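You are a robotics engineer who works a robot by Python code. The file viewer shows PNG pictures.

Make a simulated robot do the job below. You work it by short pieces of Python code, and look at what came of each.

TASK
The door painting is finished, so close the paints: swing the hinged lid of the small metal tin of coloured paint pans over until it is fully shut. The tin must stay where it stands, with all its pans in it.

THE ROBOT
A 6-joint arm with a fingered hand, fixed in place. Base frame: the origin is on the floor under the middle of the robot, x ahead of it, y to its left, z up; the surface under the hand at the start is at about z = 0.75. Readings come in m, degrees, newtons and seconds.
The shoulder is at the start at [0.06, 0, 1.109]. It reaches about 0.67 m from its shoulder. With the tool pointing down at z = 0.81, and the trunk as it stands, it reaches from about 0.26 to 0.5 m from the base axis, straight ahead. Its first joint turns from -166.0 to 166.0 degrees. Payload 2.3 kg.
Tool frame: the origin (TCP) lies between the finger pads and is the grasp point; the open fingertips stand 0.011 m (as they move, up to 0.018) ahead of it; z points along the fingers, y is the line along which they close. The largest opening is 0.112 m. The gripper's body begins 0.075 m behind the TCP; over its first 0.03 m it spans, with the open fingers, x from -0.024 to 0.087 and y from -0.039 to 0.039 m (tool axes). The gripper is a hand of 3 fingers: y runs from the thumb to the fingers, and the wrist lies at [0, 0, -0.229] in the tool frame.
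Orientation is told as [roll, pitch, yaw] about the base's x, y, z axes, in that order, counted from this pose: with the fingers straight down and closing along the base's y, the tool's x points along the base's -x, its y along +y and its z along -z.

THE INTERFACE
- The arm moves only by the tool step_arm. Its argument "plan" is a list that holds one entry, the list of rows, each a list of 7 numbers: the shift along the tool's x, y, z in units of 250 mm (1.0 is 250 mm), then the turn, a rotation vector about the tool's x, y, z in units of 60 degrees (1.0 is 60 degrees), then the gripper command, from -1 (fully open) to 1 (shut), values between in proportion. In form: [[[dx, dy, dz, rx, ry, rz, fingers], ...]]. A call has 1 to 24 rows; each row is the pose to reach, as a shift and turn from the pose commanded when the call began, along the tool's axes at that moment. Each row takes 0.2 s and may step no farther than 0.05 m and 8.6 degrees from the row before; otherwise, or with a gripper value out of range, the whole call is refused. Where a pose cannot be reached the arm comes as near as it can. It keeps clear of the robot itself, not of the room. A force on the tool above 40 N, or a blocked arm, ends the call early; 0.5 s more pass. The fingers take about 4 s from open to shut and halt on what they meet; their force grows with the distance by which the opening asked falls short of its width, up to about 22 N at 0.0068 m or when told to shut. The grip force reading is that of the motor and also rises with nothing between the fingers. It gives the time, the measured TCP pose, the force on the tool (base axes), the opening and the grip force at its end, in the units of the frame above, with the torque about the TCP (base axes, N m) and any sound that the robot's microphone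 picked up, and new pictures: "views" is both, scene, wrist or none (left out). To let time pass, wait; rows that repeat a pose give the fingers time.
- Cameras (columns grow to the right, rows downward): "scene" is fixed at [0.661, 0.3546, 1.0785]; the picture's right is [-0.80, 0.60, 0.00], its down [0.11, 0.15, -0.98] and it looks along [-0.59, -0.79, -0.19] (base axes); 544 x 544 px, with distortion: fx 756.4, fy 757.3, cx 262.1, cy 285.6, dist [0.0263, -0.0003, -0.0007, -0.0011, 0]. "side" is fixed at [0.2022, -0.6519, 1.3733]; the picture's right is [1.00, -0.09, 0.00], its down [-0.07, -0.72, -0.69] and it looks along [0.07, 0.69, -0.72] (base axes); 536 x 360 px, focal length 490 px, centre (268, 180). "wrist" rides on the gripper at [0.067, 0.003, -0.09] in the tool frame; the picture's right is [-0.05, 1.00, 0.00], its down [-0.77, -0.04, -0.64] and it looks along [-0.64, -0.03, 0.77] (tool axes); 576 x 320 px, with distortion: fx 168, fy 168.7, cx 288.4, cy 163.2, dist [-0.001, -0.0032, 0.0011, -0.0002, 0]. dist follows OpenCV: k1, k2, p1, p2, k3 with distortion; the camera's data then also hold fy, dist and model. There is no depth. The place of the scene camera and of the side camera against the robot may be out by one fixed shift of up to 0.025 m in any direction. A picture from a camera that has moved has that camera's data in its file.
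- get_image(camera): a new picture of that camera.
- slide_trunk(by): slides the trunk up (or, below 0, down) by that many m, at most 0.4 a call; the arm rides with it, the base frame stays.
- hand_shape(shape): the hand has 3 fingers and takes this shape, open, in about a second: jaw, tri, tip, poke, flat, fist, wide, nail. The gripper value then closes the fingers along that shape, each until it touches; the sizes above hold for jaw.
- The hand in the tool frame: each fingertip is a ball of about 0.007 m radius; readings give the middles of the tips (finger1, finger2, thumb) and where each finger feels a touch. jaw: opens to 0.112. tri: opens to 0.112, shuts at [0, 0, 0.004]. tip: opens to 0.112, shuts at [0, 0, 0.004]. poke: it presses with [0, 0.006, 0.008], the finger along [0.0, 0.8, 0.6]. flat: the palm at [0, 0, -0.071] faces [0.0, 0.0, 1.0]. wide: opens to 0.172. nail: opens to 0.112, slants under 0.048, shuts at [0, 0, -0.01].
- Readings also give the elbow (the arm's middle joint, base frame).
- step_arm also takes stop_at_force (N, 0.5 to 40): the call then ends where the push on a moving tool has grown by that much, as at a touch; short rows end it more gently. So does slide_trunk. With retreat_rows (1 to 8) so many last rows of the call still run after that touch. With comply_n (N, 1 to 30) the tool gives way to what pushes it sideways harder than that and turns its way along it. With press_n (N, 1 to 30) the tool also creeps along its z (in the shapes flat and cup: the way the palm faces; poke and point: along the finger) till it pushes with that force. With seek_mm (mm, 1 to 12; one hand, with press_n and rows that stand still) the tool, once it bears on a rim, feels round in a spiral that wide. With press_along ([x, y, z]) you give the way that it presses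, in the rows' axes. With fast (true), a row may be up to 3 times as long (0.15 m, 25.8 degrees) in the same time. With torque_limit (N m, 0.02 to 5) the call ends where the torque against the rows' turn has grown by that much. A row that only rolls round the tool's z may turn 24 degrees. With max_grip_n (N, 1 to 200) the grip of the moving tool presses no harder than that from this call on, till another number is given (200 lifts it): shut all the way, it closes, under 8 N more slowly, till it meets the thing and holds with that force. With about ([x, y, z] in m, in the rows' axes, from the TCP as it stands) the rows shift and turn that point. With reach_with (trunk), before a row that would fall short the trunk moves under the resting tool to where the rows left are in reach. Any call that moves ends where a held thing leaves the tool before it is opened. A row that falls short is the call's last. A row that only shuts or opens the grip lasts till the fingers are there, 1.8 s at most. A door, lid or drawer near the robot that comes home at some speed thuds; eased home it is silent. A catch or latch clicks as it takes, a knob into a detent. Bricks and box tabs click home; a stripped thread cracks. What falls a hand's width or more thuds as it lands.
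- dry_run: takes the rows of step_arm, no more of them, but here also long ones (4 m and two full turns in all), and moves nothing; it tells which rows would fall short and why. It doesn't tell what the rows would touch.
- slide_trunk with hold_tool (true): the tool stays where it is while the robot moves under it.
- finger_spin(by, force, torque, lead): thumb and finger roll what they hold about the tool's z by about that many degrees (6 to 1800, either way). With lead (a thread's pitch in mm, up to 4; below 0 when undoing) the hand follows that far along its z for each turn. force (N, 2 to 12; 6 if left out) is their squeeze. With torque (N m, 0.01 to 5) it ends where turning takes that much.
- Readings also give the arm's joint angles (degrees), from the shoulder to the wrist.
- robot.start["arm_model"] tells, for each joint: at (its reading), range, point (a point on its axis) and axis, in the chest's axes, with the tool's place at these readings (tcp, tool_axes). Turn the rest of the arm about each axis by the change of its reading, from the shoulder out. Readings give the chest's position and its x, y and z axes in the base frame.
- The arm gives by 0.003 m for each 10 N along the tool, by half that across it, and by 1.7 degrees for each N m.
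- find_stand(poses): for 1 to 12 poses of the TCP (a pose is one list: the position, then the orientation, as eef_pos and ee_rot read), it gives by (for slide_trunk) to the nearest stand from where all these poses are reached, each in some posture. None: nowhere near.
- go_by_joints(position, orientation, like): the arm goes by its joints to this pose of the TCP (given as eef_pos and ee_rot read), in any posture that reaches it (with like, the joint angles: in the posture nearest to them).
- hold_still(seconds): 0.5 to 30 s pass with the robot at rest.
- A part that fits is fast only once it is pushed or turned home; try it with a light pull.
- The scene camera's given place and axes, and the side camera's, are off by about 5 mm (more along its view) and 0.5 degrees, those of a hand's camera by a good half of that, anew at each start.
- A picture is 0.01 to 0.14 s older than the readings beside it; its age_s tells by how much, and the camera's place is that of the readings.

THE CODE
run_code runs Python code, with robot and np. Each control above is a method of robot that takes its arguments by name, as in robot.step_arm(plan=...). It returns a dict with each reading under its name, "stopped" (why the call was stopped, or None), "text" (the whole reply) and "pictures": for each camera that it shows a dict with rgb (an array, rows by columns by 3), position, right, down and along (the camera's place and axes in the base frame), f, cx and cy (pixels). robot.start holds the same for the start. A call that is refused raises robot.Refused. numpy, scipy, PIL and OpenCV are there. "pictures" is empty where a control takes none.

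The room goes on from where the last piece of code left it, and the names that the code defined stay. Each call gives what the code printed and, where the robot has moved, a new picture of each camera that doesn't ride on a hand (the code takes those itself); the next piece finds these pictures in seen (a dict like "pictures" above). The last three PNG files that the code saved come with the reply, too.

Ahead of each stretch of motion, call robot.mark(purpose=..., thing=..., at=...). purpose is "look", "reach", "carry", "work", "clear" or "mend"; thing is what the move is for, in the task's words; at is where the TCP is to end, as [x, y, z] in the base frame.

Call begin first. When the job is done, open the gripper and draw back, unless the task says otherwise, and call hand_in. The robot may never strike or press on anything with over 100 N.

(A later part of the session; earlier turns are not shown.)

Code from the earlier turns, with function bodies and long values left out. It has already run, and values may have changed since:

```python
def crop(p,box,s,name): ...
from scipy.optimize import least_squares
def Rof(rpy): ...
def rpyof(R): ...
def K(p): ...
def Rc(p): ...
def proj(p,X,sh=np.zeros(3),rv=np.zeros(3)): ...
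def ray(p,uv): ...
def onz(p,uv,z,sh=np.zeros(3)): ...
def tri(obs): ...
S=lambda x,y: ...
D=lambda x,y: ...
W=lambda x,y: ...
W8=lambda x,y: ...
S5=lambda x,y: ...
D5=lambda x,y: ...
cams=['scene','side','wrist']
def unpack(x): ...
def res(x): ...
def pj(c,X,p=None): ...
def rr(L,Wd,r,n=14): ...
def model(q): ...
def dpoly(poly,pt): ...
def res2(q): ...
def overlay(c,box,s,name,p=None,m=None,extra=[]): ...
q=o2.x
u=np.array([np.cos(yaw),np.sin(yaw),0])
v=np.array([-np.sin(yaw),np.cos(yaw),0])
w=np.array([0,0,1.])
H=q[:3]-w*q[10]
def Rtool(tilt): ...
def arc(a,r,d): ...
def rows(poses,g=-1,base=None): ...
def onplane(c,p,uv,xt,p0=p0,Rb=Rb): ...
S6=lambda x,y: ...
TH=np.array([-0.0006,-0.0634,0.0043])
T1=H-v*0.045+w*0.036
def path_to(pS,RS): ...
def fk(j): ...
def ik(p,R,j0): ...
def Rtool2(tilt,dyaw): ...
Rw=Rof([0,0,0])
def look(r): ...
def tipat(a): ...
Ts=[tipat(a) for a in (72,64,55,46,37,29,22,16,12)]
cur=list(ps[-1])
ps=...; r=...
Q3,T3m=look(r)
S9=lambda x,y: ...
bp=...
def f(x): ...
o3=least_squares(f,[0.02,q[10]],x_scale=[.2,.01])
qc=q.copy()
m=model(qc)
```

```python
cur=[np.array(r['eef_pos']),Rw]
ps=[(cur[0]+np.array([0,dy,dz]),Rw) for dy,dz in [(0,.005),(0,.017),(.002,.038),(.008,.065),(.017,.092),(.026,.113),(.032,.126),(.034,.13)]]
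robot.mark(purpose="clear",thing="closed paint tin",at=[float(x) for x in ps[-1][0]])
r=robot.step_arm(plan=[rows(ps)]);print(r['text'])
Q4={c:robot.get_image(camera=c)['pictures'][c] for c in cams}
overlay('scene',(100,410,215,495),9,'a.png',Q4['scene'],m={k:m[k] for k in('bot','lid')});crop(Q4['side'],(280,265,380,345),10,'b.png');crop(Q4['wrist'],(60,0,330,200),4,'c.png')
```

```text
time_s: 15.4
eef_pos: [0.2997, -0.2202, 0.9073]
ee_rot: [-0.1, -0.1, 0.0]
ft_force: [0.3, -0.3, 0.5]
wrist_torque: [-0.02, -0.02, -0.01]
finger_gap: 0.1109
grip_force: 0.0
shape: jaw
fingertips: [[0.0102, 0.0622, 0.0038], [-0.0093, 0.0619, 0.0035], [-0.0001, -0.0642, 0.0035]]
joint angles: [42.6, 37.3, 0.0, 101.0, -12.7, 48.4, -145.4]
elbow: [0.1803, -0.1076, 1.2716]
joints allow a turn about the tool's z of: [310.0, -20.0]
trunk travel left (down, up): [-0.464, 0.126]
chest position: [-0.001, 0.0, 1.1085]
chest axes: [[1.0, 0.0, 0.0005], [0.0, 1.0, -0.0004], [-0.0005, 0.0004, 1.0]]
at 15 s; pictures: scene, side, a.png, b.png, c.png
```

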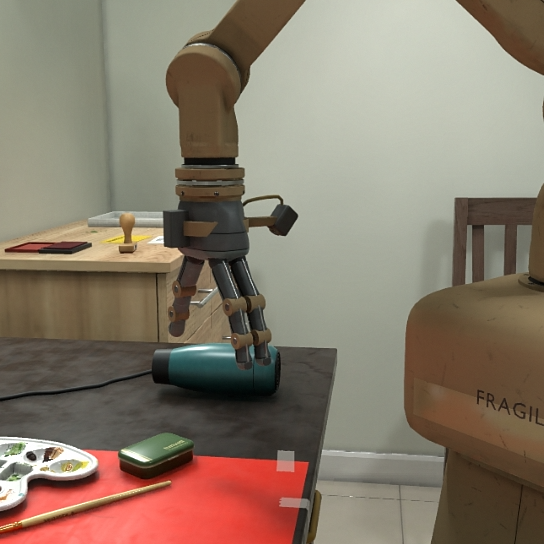

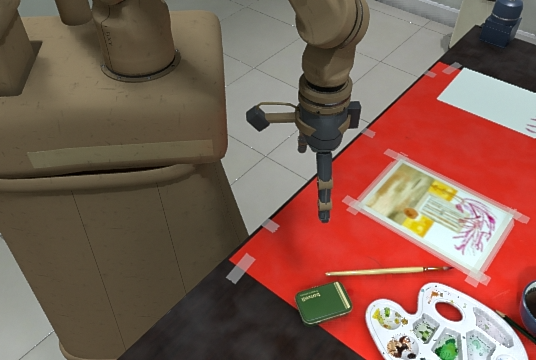

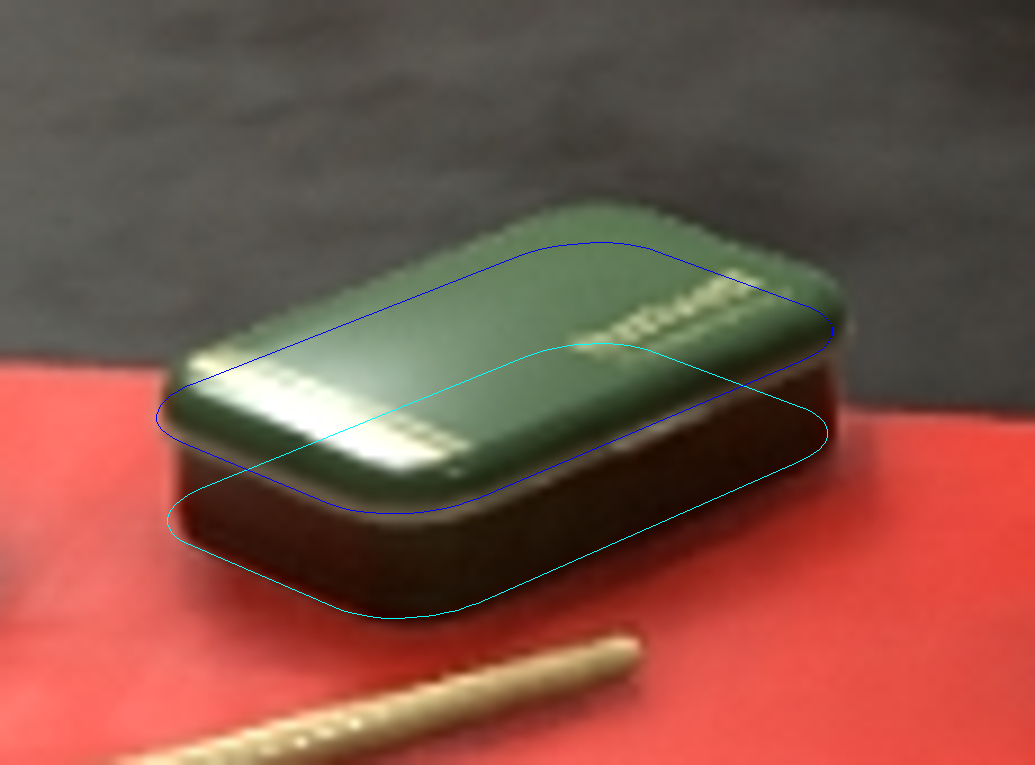

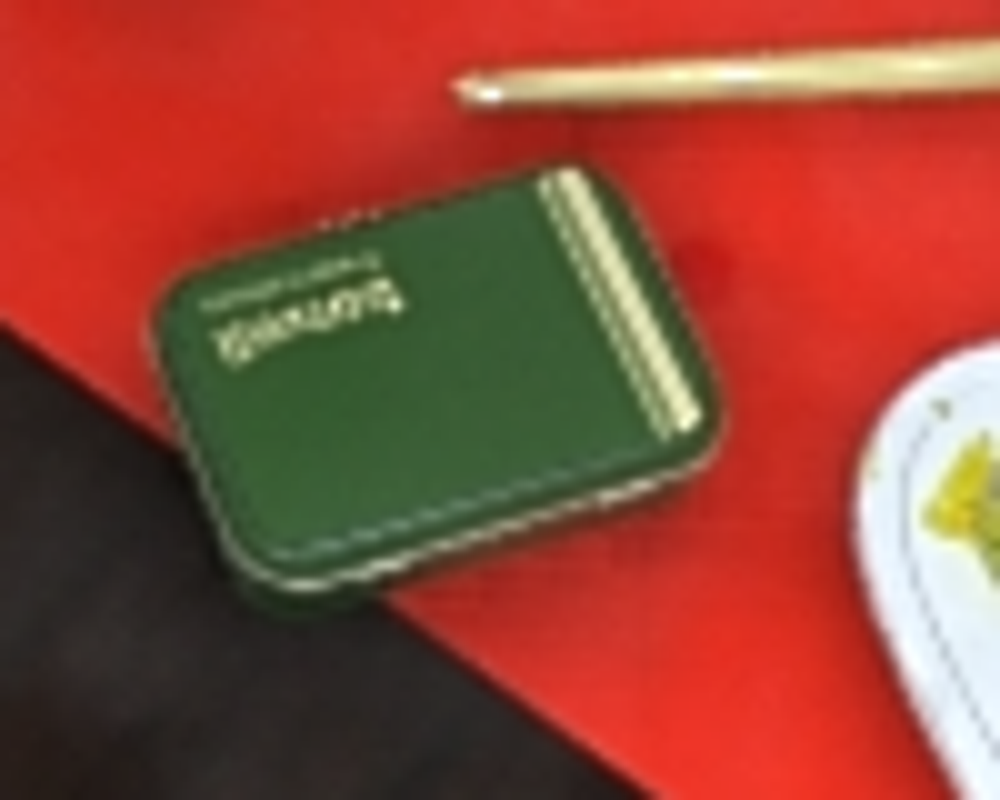

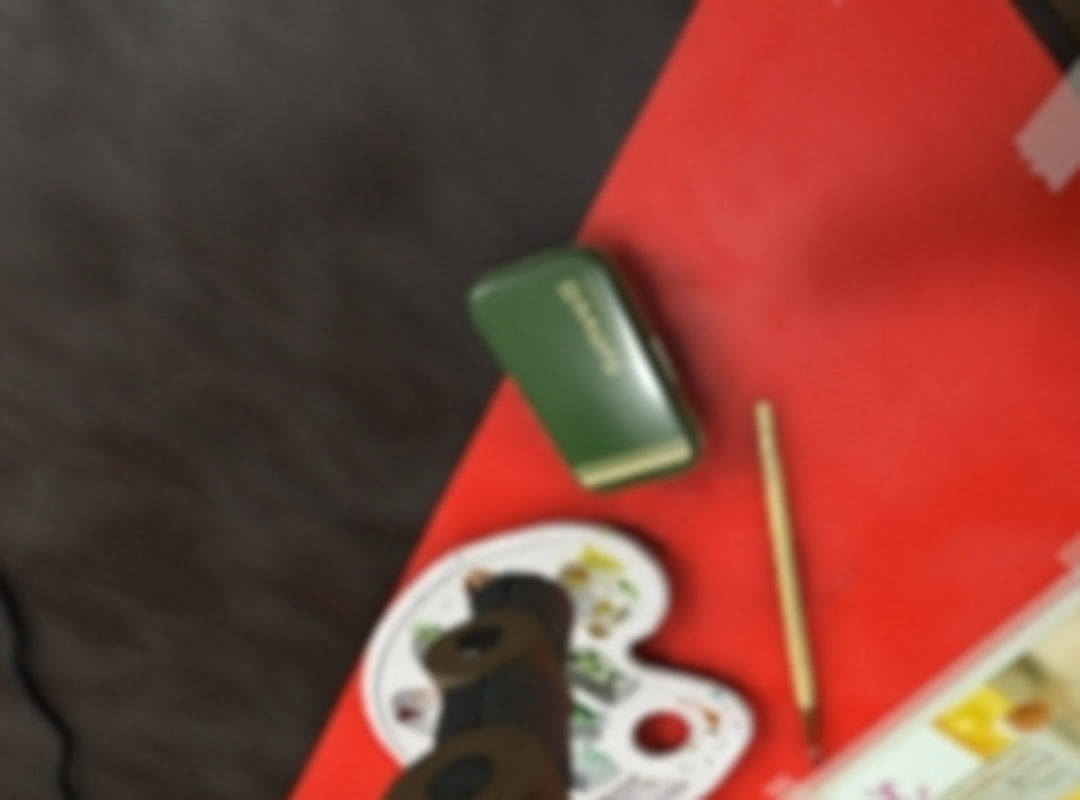

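Request:
hand_in()

```text
Handed in.
```

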